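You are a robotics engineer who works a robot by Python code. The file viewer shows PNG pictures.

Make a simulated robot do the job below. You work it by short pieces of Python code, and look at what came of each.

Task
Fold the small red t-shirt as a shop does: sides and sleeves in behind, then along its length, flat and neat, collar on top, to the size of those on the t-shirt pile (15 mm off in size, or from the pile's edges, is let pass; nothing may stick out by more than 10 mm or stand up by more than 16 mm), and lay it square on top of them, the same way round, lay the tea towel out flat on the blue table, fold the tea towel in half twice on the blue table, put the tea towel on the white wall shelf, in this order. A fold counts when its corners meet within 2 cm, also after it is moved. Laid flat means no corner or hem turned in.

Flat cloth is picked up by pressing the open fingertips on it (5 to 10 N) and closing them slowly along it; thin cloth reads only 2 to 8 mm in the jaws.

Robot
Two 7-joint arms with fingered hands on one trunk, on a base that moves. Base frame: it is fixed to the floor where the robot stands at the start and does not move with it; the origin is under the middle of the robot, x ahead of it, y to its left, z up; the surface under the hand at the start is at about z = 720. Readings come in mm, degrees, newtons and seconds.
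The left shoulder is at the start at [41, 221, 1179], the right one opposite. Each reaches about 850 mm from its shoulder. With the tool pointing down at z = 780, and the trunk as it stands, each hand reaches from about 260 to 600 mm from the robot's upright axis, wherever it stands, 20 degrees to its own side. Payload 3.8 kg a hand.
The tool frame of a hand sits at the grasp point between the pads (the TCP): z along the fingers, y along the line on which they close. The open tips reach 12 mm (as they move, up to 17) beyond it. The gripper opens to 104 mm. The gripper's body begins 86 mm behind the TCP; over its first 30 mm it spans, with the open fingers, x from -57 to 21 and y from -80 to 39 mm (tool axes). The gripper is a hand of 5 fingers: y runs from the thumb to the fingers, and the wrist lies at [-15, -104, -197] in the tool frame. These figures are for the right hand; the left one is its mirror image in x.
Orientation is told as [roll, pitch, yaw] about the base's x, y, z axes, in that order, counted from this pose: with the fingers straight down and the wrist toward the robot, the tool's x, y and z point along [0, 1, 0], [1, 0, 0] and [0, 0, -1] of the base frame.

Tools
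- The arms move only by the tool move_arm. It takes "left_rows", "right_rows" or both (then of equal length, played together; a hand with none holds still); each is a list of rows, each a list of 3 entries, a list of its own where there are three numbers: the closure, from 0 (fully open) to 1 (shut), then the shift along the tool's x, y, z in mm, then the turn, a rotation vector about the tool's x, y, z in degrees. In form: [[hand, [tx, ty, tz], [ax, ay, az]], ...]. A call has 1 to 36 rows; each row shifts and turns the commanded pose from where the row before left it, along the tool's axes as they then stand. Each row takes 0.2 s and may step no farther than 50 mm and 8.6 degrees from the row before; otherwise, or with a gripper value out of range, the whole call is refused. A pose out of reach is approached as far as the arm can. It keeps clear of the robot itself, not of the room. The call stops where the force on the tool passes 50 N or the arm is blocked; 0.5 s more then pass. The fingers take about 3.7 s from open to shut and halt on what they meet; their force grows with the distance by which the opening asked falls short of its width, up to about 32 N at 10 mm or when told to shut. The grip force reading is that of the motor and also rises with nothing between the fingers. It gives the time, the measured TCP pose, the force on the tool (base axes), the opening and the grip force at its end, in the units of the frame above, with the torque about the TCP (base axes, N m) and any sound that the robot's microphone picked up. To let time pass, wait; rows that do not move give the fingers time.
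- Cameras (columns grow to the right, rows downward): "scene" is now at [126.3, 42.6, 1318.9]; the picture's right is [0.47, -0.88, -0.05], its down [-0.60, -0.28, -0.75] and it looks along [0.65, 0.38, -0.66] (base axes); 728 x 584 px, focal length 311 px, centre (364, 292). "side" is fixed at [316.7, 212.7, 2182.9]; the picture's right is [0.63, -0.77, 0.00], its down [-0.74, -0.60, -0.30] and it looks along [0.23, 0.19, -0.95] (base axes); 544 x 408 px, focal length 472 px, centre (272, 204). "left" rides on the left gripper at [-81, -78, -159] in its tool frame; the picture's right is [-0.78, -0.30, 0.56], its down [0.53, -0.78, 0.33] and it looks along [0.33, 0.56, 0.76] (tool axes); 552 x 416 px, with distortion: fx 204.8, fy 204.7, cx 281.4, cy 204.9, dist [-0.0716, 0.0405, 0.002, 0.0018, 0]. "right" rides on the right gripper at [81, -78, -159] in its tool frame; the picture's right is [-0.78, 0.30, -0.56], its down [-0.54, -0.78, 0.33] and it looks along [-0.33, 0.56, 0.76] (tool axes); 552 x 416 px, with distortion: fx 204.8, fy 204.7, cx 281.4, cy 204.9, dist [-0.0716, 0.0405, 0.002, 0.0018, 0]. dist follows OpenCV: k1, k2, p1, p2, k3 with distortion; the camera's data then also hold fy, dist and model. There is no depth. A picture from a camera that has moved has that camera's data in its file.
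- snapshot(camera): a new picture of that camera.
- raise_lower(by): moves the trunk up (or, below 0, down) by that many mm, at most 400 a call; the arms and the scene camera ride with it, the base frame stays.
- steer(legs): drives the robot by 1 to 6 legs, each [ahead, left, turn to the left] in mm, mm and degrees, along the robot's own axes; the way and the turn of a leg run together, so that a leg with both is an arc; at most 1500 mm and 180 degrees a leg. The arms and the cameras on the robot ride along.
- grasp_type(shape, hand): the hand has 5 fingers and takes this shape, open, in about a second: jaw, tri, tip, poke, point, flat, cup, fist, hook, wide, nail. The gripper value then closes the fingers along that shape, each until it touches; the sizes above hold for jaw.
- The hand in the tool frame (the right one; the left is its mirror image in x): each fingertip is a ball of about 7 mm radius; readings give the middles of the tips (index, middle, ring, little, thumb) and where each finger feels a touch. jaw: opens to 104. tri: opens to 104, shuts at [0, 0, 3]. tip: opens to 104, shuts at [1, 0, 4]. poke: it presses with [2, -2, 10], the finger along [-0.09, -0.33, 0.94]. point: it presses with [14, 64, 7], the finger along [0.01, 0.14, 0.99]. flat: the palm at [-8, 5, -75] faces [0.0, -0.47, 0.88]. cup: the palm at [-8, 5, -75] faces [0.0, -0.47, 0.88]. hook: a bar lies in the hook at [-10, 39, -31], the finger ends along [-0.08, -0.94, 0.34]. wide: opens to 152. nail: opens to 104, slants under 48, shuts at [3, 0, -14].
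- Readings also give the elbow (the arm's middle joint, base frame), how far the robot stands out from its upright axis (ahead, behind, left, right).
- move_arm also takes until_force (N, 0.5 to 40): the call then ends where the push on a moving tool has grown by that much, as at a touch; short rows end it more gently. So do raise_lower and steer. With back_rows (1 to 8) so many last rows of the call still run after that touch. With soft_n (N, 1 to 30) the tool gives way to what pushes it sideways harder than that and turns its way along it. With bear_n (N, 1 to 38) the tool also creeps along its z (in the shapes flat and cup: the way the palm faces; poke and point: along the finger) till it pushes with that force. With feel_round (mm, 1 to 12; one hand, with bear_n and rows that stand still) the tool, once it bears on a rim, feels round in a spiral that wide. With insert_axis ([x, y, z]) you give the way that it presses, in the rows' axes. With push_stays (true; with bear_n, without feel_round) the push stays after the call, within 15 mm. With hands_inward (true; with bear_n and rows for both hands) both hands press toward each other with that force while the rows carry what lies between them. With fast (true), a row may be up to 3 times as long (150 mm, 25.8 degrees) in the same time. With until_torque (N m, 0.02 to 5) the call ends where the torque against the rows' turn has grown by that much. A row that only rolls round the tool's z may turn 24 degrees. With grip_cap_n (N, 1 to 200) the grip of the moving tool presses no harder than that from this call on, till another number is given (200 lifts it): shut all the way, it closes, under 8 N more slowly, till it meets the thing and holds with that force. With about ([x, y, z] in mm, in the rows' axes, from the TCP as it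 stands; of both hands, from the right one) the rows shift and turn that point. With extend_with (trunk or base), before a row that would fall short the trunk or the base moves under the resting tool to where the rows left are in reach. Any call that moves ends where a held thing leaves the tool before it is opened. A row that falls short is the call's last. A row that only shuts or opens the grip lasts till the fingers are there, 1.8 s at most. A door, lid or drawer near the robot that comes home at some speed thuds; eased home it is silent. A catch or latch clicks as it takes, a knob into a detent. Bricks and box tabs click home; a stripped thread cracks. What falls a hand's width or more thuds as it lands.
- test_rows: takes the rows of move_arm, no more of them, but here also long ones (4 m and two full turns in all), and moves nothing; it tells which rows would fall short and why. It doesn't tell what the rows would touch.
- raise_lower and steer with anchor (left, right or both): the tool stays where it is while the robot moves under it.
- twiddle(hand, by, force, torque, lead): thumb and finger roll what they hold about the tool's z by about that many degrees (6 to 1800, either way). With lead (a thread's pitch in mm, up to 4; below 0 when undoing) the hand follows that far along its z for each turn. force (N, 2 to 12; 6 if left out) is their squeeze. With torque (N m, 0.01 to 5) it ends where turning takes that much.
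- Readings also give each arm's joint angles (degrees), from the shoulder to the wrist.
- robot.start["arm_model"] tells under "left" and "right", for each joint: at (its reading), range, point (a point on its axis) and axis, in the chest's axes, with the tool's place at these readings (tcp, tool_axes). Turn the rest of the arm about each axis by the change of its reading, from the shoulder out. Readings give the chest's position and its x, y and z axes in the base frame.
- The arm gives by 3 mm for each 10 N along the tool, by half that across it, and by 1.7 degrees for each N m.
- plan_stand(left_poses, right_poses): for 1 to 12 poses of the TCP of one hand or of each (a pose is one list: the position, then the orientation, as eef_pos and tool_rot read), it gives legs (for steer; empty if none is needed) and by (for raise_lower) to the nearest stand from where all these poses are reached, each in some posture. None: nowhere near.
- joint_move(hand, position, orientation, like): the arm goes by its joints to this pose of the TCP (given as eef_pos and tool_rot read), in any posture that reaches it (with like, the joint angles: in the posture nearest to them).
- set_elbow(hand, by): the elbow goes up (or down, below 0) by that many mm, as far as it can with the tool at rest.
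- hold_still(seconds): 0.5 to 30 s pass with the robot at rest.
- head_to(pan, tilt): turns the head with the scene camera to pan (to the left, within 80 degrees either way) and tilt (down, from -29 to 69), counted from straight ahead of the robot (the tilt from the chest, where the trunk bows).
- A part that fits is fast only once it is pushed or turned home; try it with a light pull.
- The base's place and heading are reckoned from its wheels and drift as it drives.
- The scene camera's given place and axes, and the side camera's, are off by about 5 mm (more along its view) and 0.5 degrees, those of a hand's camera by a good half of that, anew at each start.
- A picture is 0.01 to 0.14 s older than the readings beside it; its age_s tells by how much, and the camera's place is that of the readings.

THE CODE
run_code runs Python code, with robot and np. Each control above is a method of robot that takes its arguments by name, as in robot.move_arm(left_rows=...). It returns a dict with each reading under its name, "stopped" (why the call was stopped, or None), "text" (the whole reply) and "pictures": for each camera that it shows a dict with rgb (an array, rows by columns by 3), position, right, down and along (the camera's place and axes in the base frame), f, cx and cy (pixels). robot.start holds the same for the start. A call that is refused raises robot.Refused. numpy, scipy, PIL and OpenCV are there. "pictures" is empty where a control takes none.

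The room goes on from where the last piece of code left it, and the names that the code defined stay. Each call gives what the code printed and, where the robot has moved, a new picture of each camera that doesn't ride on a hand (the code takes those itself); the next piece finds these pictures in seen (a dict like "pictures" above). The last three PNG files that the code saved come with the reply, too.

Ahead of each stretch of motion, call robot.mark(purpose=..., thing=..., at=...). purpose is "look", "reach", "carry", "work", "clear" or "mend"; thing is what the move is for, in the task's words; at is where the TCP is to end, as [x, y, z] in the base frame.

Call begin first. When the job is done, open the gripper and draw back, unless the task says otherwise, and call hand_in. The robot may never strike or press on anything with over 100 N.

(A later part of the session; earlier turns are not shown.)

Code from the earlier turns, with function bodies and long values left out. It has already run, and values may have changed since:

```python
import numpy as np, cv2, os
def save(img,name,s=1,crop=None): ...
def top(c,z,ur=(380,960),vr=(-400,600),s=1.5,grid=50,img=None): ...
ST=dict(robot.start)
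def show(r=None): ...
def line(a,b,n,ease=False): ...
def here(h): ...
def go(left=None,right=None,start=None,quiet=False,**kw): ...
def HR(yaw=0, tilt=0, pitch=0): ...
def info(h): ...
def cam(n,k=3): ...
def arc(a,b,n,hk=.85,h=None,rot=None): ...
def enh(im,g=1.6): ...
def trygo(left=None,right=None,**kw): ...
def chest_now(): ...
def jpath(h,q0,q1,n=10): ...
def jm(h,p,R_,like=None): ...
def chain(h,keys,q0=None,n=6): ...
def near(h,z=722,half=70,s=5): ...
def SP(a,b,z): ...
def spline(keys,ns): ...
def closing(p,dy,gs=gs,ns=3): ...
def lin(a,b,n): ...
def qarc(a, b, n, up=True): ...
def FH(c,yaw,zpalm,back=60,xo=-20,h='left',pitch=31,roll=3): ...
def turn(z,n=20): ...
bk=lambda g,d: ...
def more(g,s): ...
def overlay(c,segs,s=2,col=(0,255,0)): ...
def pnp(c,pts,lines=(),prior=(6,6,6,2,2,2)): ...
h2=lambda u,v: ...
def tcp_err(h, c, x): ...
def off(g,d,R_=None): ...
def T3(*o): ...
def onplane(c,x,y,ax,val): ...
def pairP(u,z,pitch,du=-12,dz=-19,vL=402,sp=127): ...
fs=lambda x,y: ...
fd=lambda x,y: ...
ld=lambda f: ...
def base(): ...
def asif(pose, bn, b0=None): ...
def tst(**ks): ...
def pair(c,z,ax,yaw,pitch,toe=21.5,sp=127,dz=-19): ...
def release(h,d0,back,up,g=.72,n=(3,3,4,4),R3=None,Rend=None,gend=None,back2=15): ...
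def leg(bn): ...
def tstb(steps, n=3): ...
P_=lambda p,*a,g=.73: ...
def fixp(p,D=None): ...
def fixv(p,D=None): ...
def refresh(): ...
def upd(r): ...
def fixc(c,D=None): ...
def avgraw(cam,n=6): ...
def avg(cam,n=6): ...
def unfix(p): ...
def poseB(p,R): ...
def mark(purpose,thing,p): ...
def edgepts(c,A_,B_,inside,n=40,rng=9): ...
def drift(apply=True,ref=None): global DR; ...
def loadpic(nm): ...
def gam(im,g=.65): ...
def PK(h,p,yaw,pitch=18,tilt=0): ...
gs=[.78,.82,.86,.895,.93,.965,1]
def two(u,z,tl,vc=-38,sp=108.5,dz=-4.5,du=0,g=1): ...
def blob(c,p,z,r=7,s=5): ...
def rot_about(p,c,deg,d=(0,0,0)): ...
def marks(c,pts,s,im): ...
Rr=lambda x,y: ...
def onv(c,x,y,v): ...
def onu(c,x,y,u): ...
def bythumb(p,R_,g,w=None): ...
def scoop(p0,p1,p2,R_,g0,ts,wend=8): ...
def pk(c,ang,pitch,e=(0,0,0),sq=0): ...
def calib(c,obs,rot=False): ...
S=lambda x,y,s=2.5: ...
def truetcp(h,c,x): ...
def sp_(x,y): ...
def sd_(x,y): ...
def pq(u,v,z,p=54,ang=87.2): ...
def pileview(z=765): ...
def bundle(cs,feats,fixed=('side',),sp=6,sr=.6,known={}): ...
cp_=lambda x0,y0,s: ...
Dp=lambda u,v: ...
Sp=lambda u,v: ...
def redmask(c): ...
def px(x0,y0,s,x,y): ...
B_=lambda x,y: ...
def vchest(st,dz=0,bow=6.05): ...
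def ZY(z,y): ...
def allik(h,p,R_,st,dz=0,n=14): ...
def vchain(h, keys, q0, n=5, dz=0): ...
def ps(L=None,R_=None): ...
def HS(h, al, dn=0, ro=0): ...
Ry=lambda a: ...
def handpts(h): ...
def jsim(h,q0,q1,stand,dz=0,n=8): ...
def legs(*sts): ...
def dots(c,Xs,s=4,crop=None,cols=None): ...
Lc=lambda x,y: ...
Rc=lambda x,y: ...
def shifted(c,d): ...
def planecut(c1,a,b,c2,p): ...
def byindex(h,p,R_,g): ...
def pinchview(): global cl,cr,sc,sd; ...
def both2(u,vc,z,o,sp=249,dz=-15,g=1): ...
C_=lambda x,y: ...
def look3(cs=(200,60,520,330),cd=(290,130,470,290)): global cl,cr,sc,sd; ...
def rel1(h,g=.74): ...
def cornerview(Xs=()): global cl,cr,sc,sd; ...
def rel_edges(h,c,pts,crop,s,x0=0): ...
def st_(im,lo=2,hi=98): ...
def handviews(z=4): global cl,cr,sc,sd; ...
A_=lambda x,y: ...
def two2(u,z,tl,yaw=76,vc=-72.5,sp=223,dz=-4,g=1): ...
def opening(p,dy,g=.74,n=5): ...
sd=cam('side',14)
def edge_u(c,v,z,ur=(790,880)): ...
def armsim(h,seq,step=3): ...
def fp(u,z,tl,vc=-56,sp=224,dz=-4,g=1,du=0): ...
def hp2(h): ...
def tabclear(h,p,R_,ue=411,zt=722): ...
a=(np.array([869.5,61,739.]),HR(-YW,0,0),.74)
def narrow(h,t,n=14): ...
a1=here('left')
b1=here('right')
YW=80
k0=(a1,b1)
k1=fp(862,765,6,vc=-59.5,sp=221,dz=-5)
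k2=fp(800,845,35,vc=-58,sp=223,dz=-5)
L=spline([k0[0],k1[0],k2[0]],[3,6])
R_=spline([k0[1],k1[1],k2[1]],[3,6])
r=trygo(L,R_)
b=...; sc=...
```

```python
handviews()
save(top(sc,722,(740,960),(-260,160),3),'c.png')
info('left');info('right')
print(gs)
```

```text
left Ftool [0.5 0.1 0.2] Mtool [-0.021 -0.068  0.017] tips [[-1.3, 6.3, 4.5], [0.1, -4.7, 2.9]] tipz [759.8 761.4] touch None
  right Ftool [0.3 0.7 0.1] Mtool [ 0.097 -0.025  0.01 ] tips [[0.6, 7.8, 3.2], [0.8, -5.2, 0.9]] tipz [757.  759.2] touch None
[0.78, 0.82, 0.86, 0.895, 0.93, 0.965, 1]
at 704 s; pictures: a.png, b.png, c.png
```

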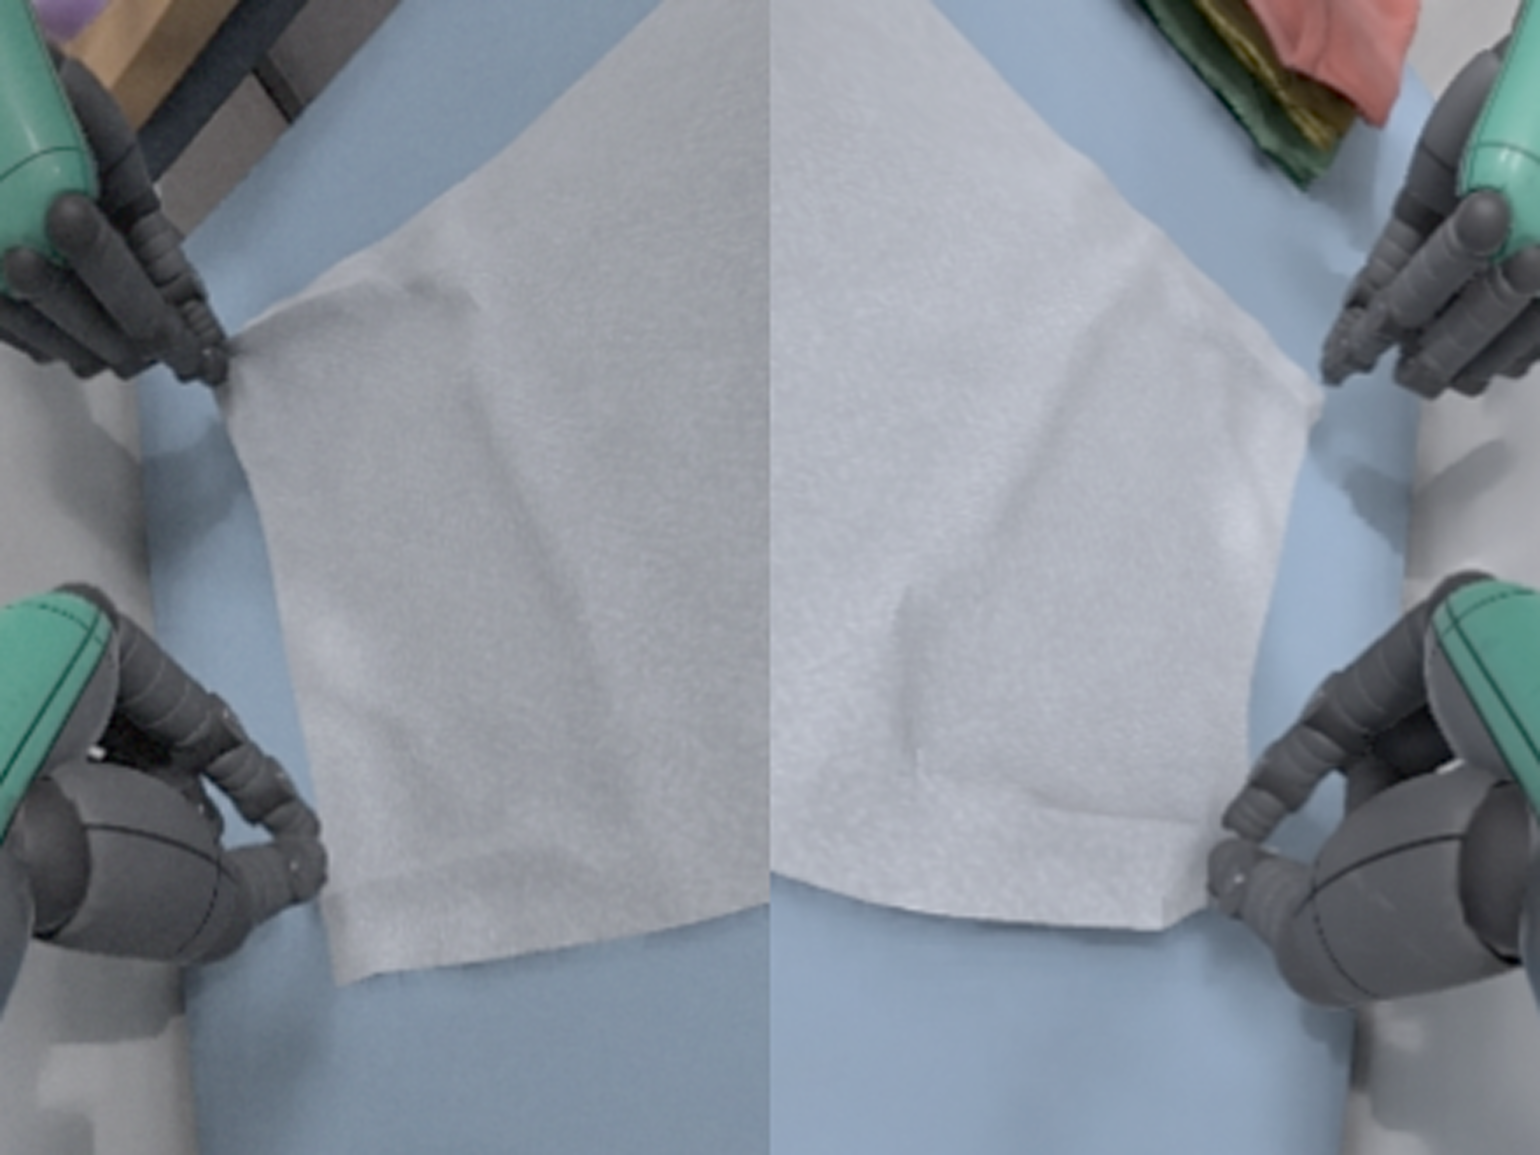

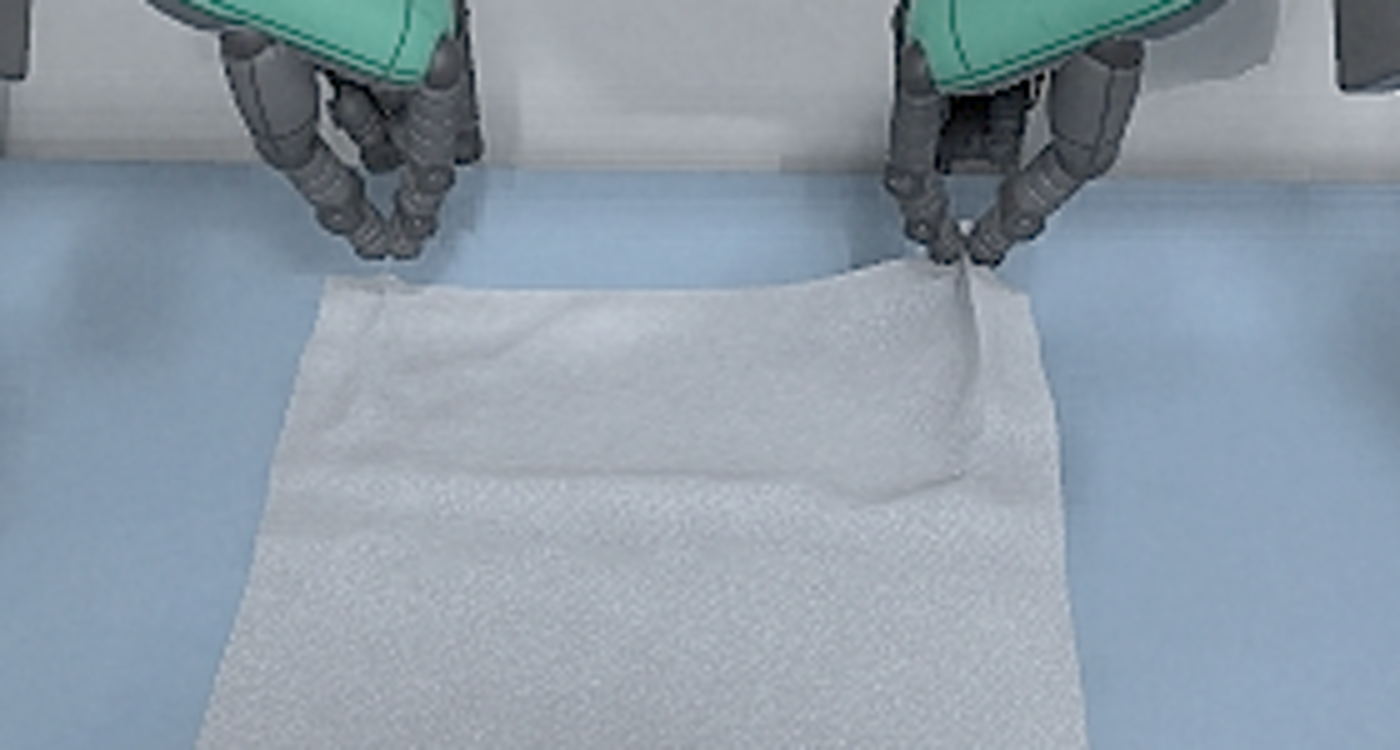

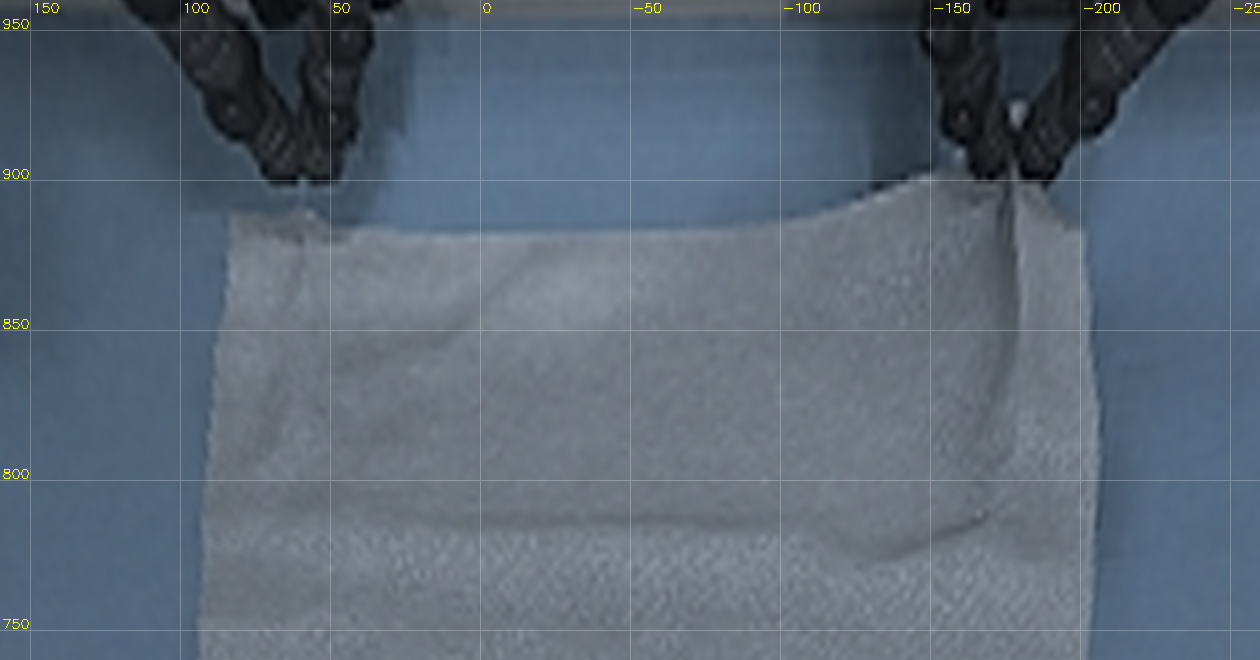

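```python
a=here('left');a=(a[0],a[1],1.)
kA=(np.array([868.,54,748]),HR(-80,0,2.5),.71)
kB=(np.array([868.5,54,735.]),HR(-80,0,2.5),.71)
mark('mend','tea towel: far left corner',kB[0])
L=line(a,kA,6)+lin(kA,kB,3)
r=trygo(L)
a=here('left')
go([a]*4,bear_n=7)
info('left')
handviews()
save(top(sc,722,(740,960),(-260,160),3),'c.png')
```

```text
t 705.7 stopped None
  left T [868.4  53.6 735.9] rpyT [  0.   -2.5 -80. ] F [0.4 0.4 1.4] w 28.1 gf 0.0 q [ 79.  16. -55.  36.  92. -72. -74.] elb [540. 218. 969.]
  right T [ 862.3 -170.5  760.2] rpyT [-5.9 -0.7 80. ] F [-0.3  0.5  0.3] w 8.2 gf 31.7 q [ 76.  28. -59.  59.  90. -66. -62.] elb [ 530. -392.  962.]
t 706.9 stopped None
  left T [868.7  53.8 735.2] rpyT [  0.1  -2.3 -79.9] F [-0.1  1.   6.4] w 32.0 gf 0.0 q [ 79.  15. -55.  35.  92. -72. -75.] elb [541. 216. 970.]
  right T [ 861.2 -170.3  760.6] rpyT [-6.  -0.7 80. ] F [-0.4  0.3  0.4] w 8.2 gf 31.9 q [ 76.  28. -59.  59.  90. -66. -62.] elb [ 530. -392.  962.]
  left Ftool [ 0.1 -0.7 -6.4] Mtool [ 0.121 -0.093  0.006] tips [[0.5, 22.2, 4.1], [0.2, -23.7, 2.6]] tipz [732.  731.7] touch None
at 707 s; pictures: scene, side, a.png, b.png, c.png
```

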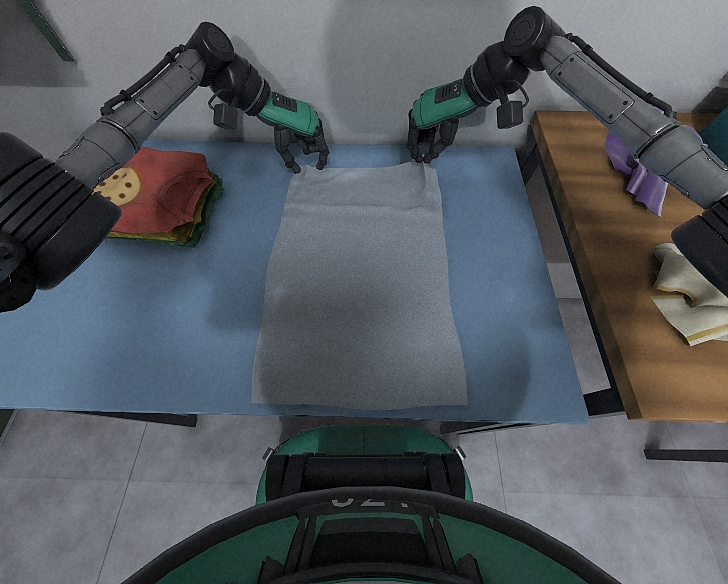

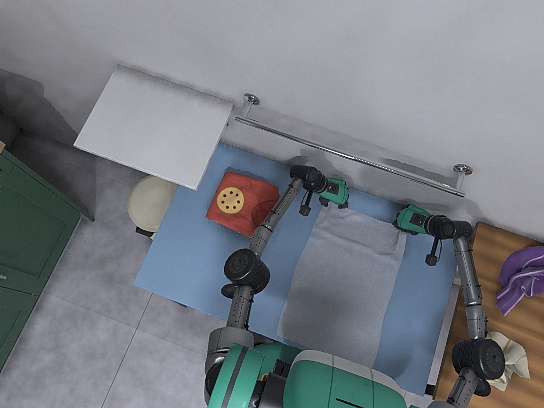

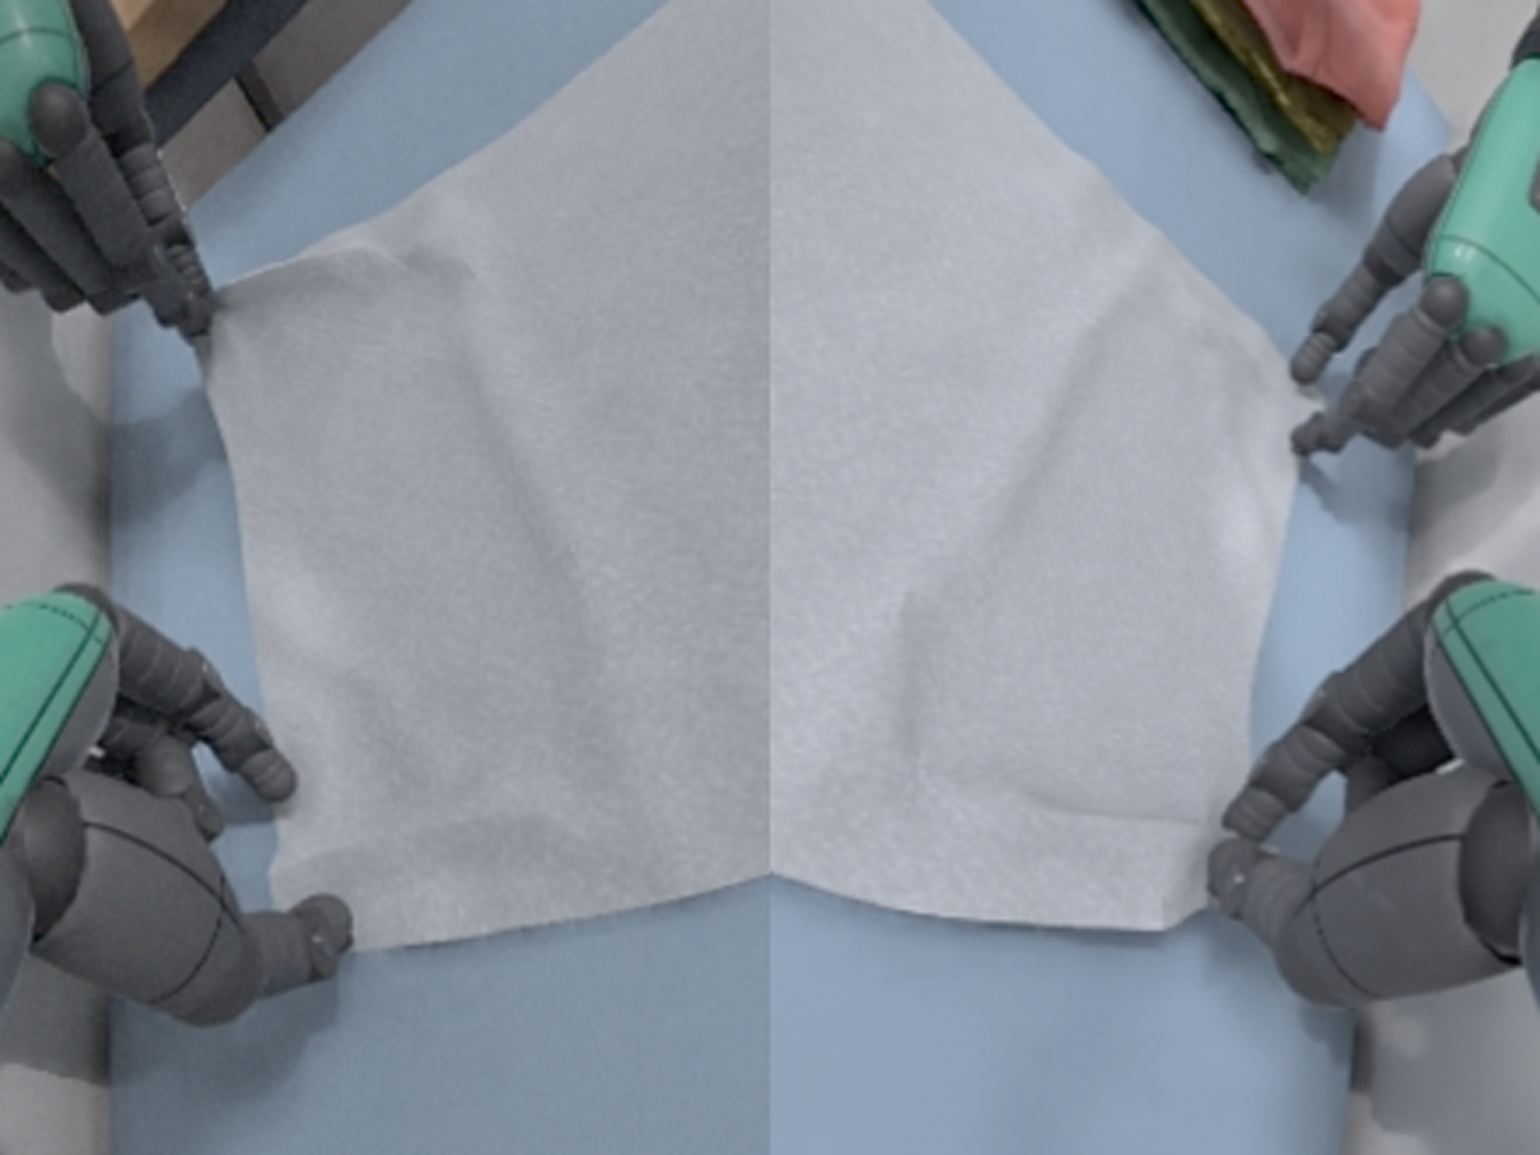

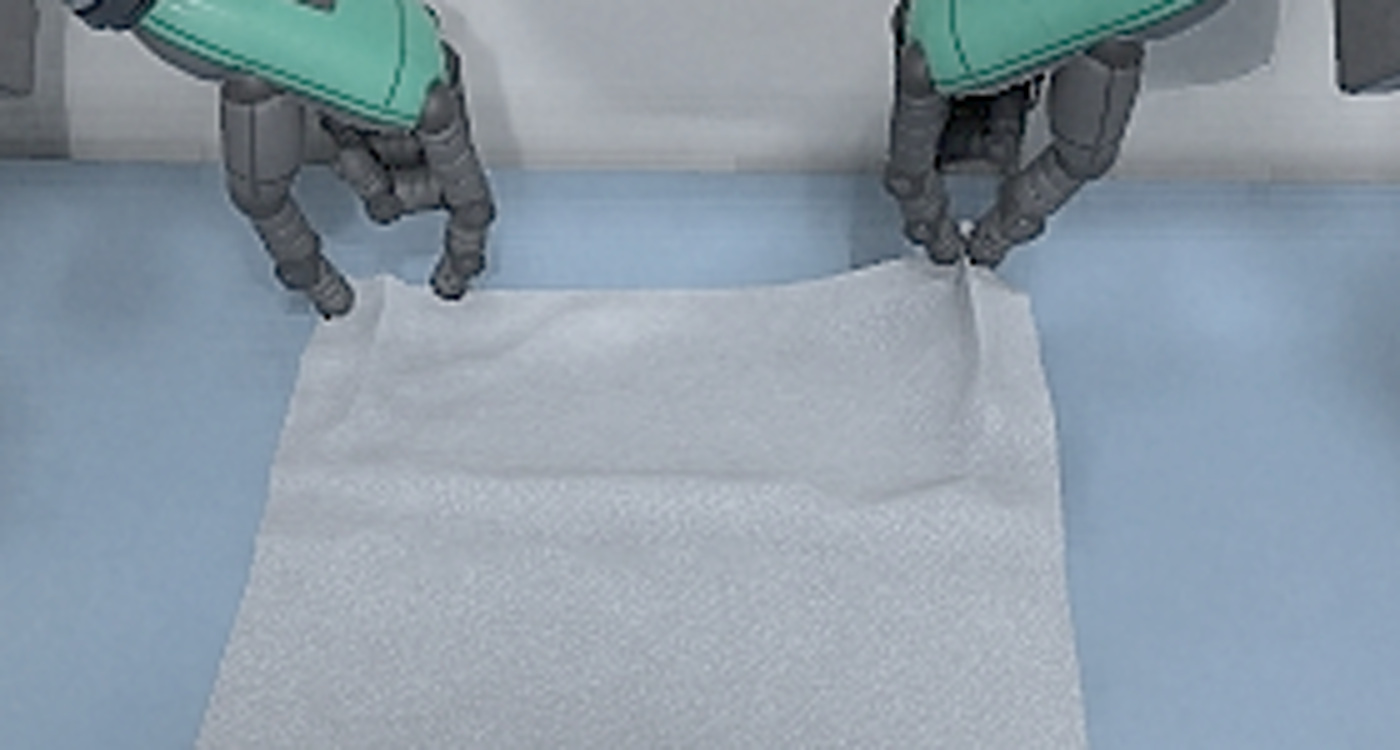

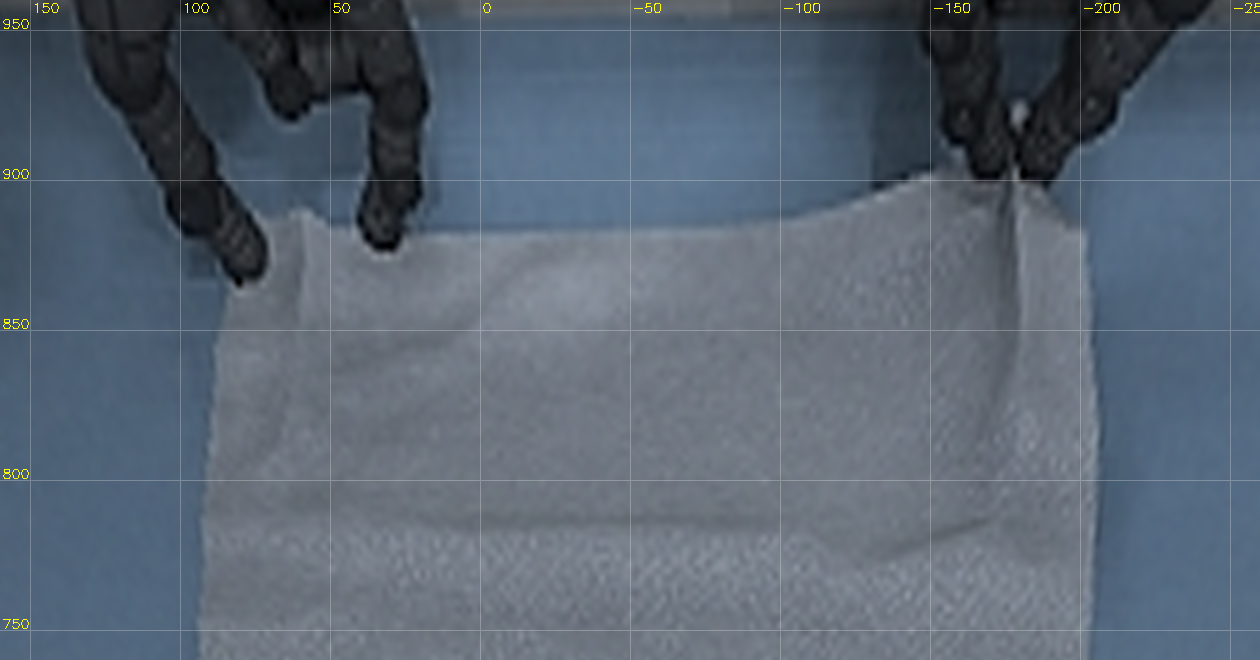

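```python
a=here('left')
kA=(np.array([866.,54.5,740]),HR(-82,0,1.8),.71)
kA2=(np.array([863.5,54.5,739]),HR(-84,0,1.3),.71)
kB=(np.array([863.5,54.5,734.5]),HR(-84,0,1.3),.71)
go([(a[0]+[0,0,4],a[1],.71),kA,kA2,kB,kB],quiet=True)
a=here('left')
go([a]*3,bear_n=7)
info('left')
a=here('left')
go(closing(a,14,gs=[.745,.78,.815,.85,.88,.91,.94,.97,1]),bear_n=7)
info('left')
handviews()
save(top(sc,722,(740,960),(-260,160),3),'c.png')
```

```text
t 708.7 stopped None
  left T [864.1  54.8 734.7] rpyT [  0.3  -1.4 -84.1] F [0.5 1.6 6.5] w 32.0 gf 0.0 q [ 80.  14. -55.  32.  92. -75. -79.] elb [544. 209. 974.]
  right T [ 861.2 -170.2  760.5] rpyT [-6.  -0.7 80. ] F [-0.5  0.5  0.3] w 8.2 gf 31.7 q [ 76.  28. -59.  59.  90. -66. -62.] elb [ 530. -392.  962.]
  left Ftool [ 0.7 -1.4 -6.5] Mtool [ 0.14  -0.112  0.038] tips [[0.5, 22.2, 4.1], [0.2, -23.7, 2.6]] tipz [731.1 731.5] touch None
t 711.4 stopped None
  left T [865.2  40.4 733.2] rpyT [  0.2  -1.8 -84.1] F [0.3 1.8 7.1] w 7.0 gf 32.2 q [ 80.  12. -55.  30.  92. -74. -79.] elb [546. 198. 975.]
  right T [ 861.2 -170.3  760.9] rpyT [-6.  -0.7 80. ] F [-0.2  0.9  0.6] w 8.2 gf 31.9 q [ 76.  28. -59.  59.  90. -66. -62.] elb [ 530. -392.  962.]
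  left Ftool [ 0.5 -1.5 -7.1] Mtool [-0.101 -0.114  0.016] tips [[-1.1, 6.6, 2.8], [-0.8, -5.8, 1.2]] tipz [730.6 731.8] touch None
at 711 s; pictures: scene, side, a.png, b.png, c.png
```

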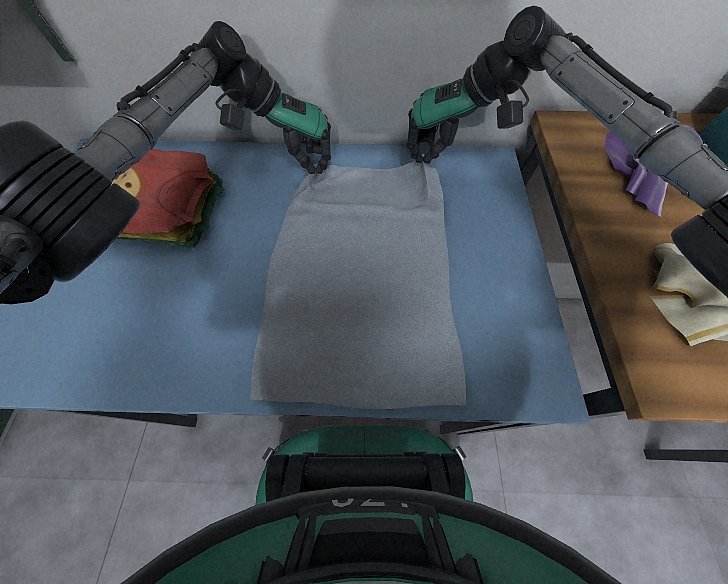

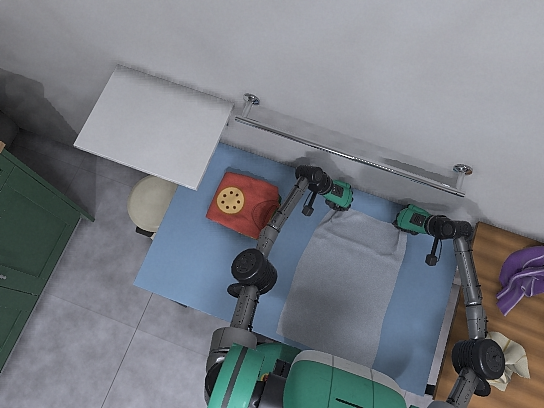

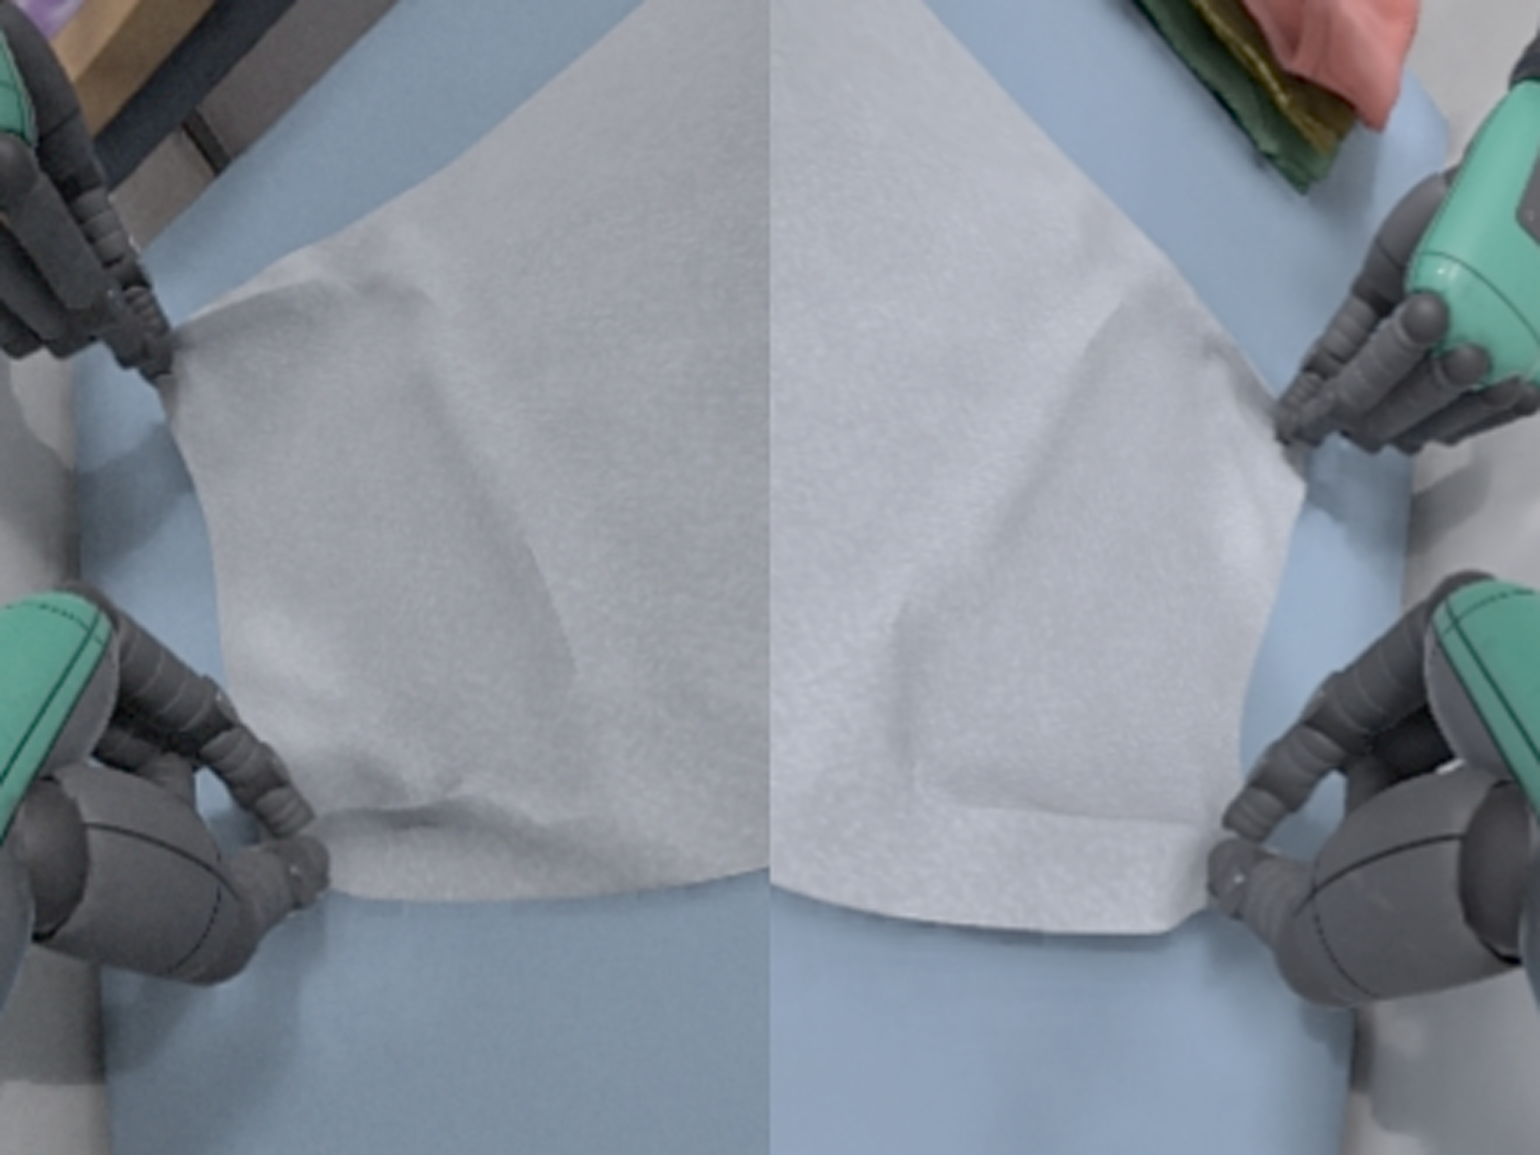

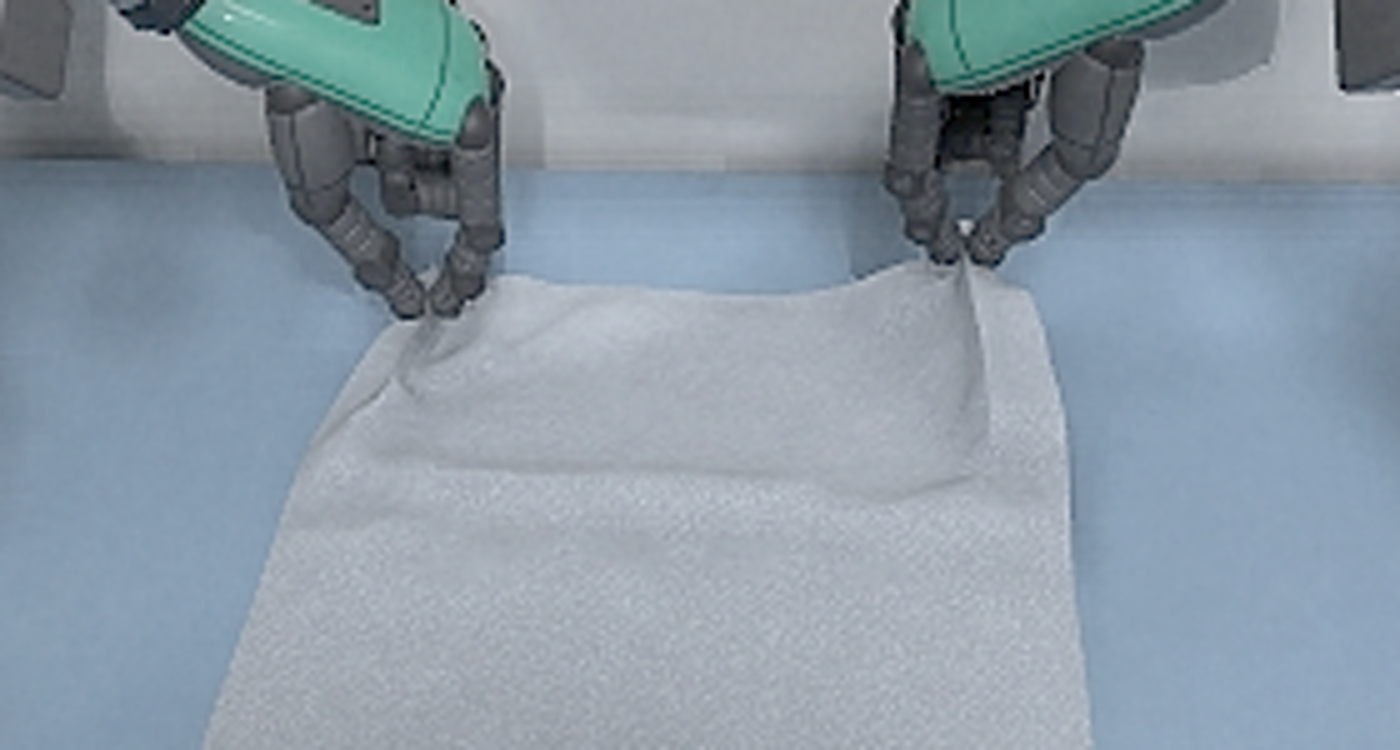

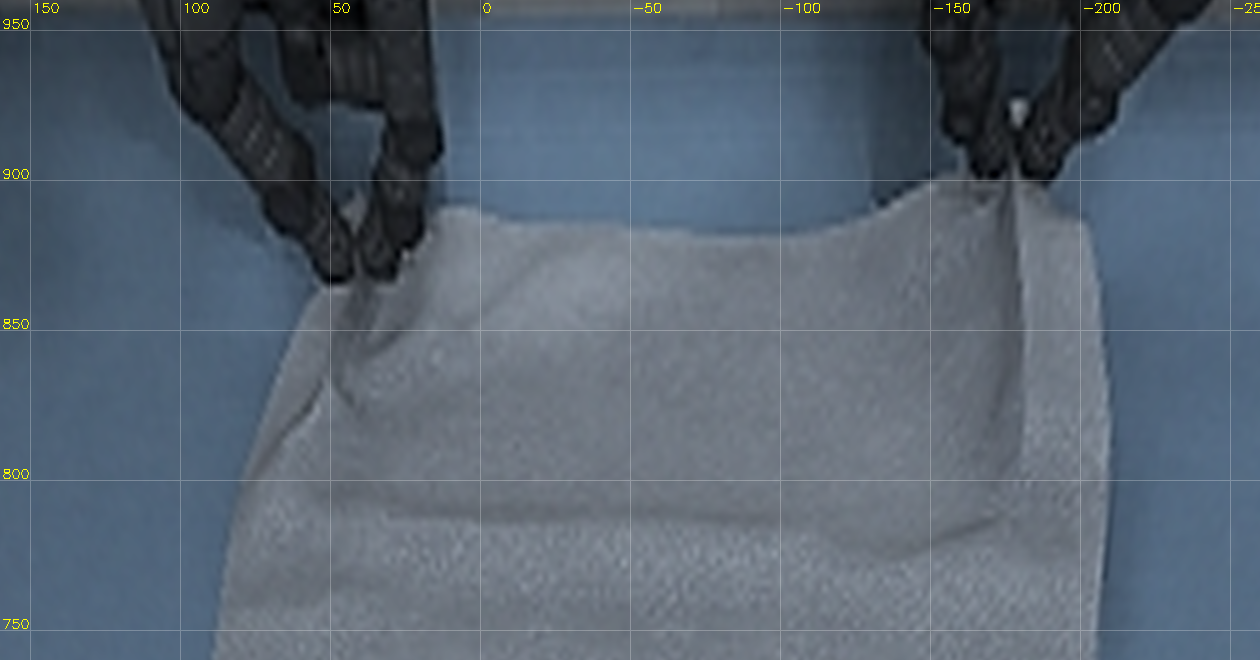

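```python
a1=here('left');b1=here('right')
YW=82
k1=(( np.array([860.,43,760]),Ry(-5)@HR(-83,0,1),1),(np.array([861.,-171,764]),Ry(-7)@HR(80,0,0),1))
k2=fp(800,845,35,vc=-62,sp=216,dz=0,du=-2)
L=spline([a1,k1[0],k2[0]],[4,6]);R_=spline([b1,k1[1],k2[1]],[4,6])
mark('work','tea towel: first fold',[449,48,750])
r=trygo(L,R_)
handviews()
save(top(sc,722,(380,960),(-300,200),1.5),'c.png')
b=base();print(b,legs((b[0]-200,b[1],b[2])))
```

```text
t 713.9 stopped None
  left T [798.3  45.3 841.7] rpyT [ 34.3  -4.5 -83.2] F [ 0.7 -1.   0.2] w 7.0 gf 32.3 q [ 63.  48. -53. 106.  70. -49. -49.] elb [442. 364. 951.]
  right T [ 802.  -170.2  845. ] rpyT [-34.8  -4.6  83.4] F [0.5 0.6 0.1] w 7.8 gf 32.0 q [ 65.  52. -55. 108.  70. -46. -46.] elb [ 449. -497.  965.]
[202.62531059 -59.44249775   0.96156468] [[-200.0, 3.0, 0.0]]
at 714 s; pictures: scene, side, a.png, b.png, c.png
```

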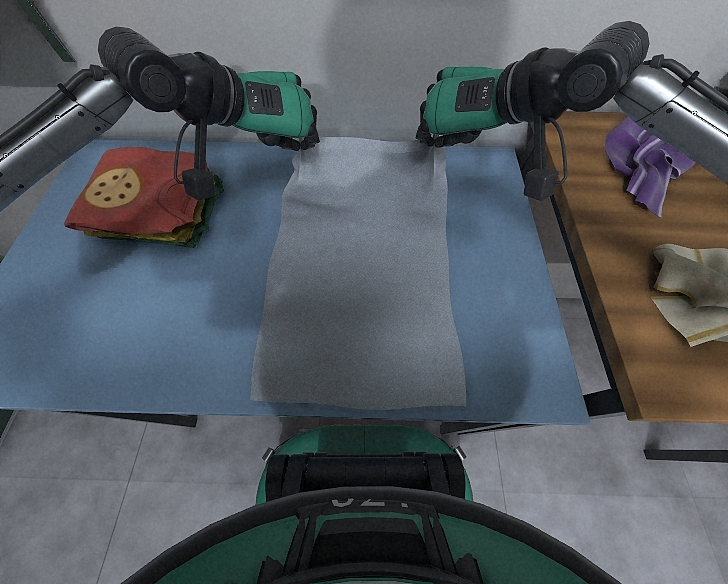

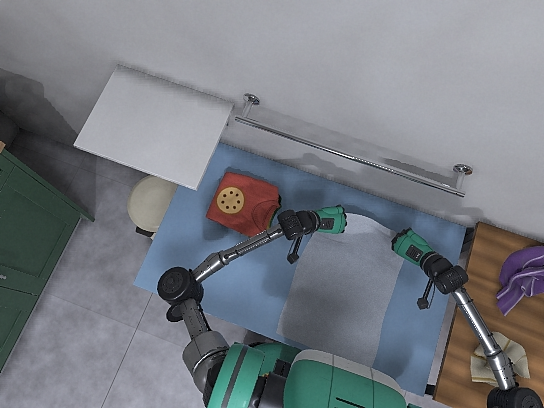

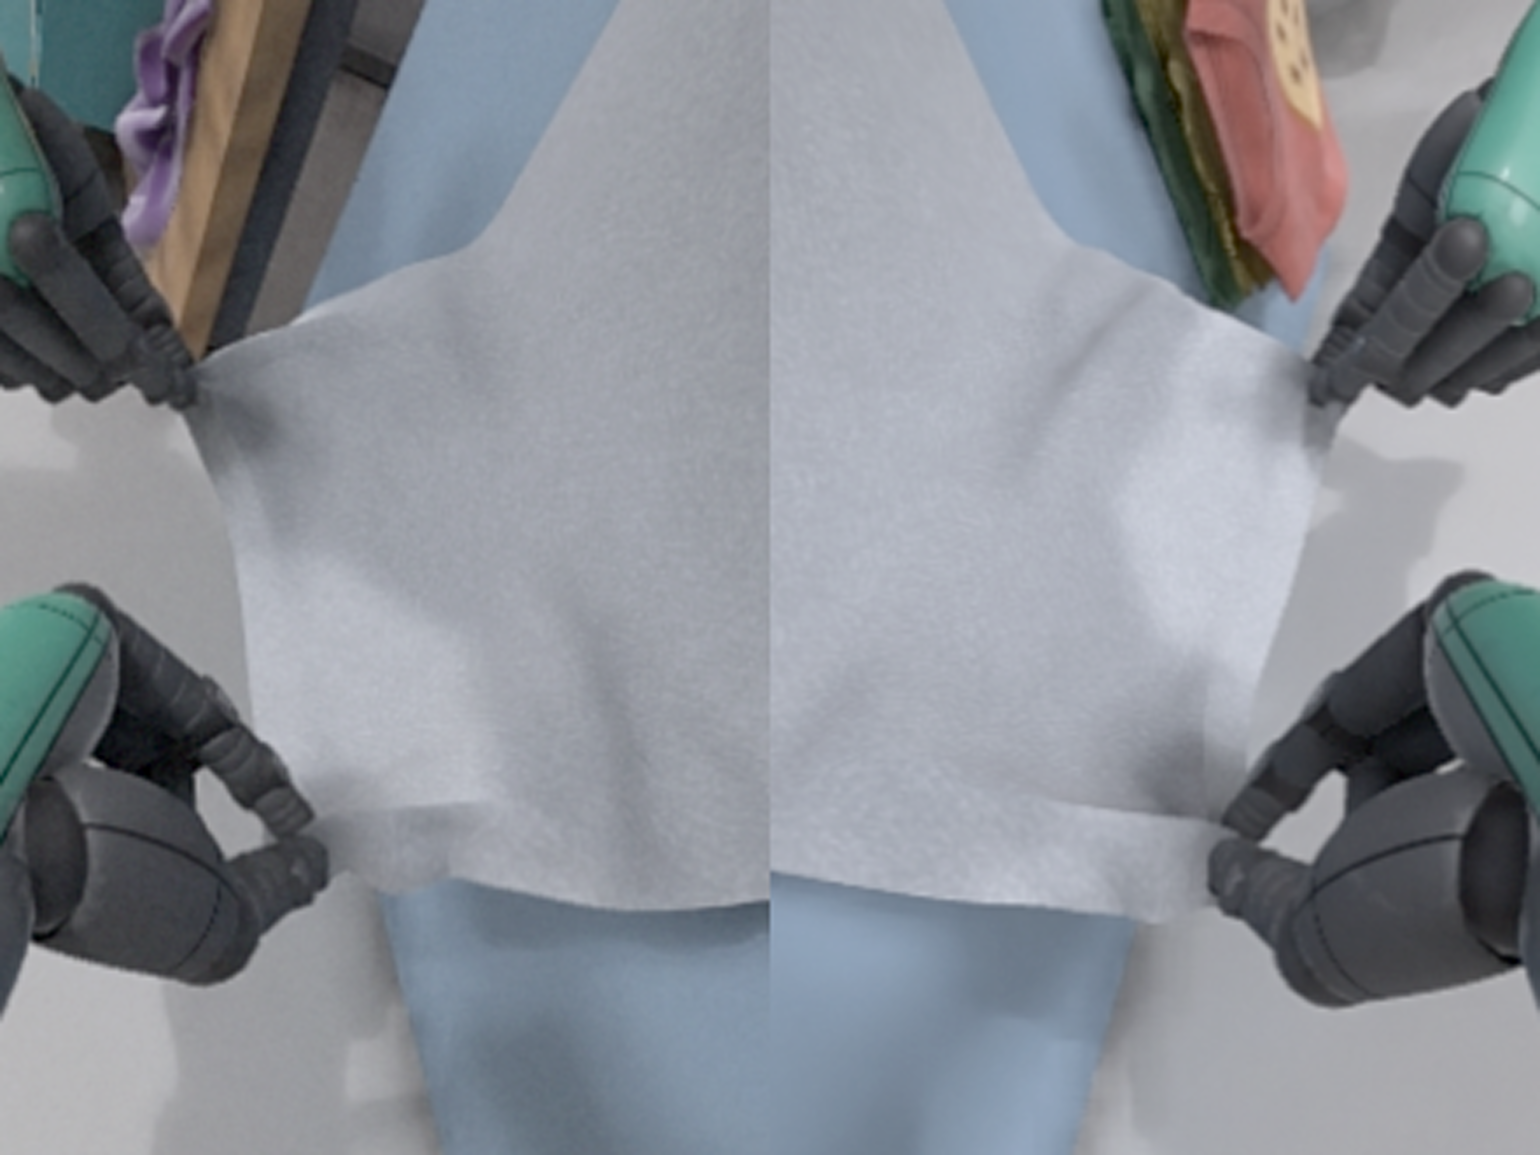

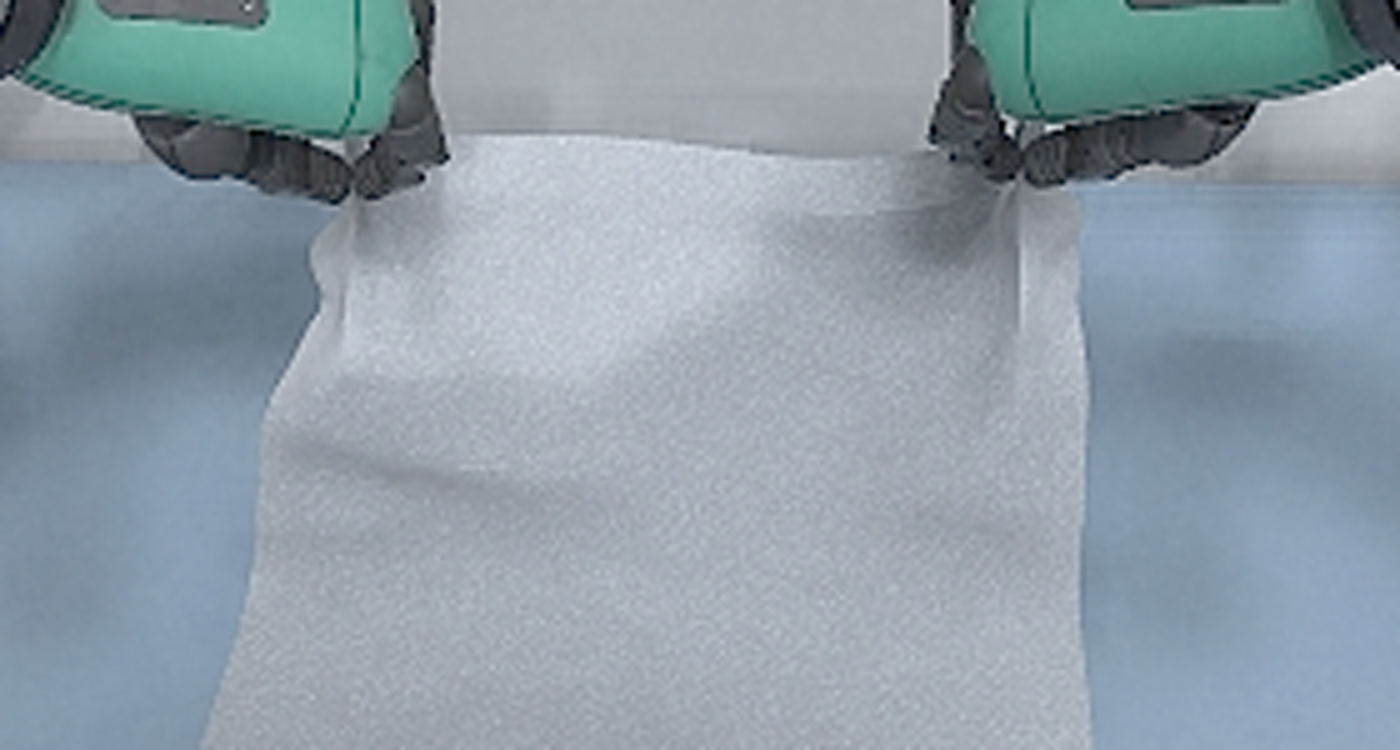

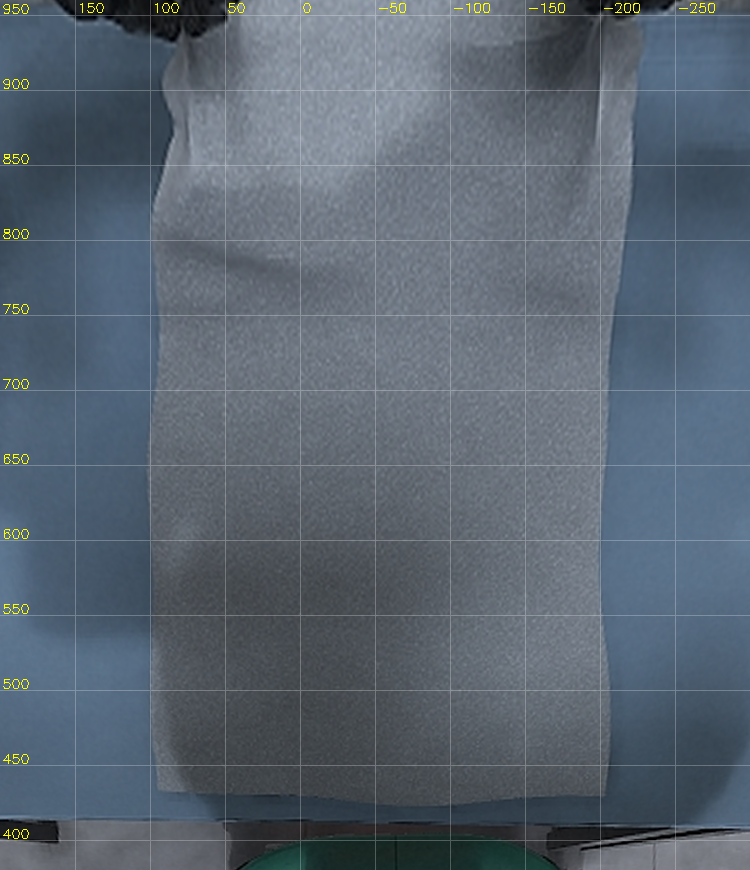

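```python
r=upd(robot.steer(legs=[[-200,6,0]]));show();print(base())
handviews()
save(top(sd,722,(380,960),(-300,200),1.5),'c.png')
save(sc['rgb'],'b.png',3,(200,100,530,400))
```

```text
t 716.2 stopped None
  left T [604.4  48.9 840.8] rpyT [ 34.4  -4.5 -83.1] F [ 0.7 -0.9  0.2] w 7.0 gf 32.4 q [ 63.  48. -53. 106.  70. -49. -49.] elb [246. 366. 951.]
  right T [ 609.5 -166.2  844.4] rpyT [-34.6  -4.6  83.6] F [-0.2  0.3  0.7] w 7.8 gf 32.6 q [ 65.  52. -55. 108.  71. -47. -47.] elb [ 258. -495.  964.]
[  6.04191073 -64.86991895   1.16156468]
at 716 s; pictures: scene, side, a.png, c.png, b.png
```

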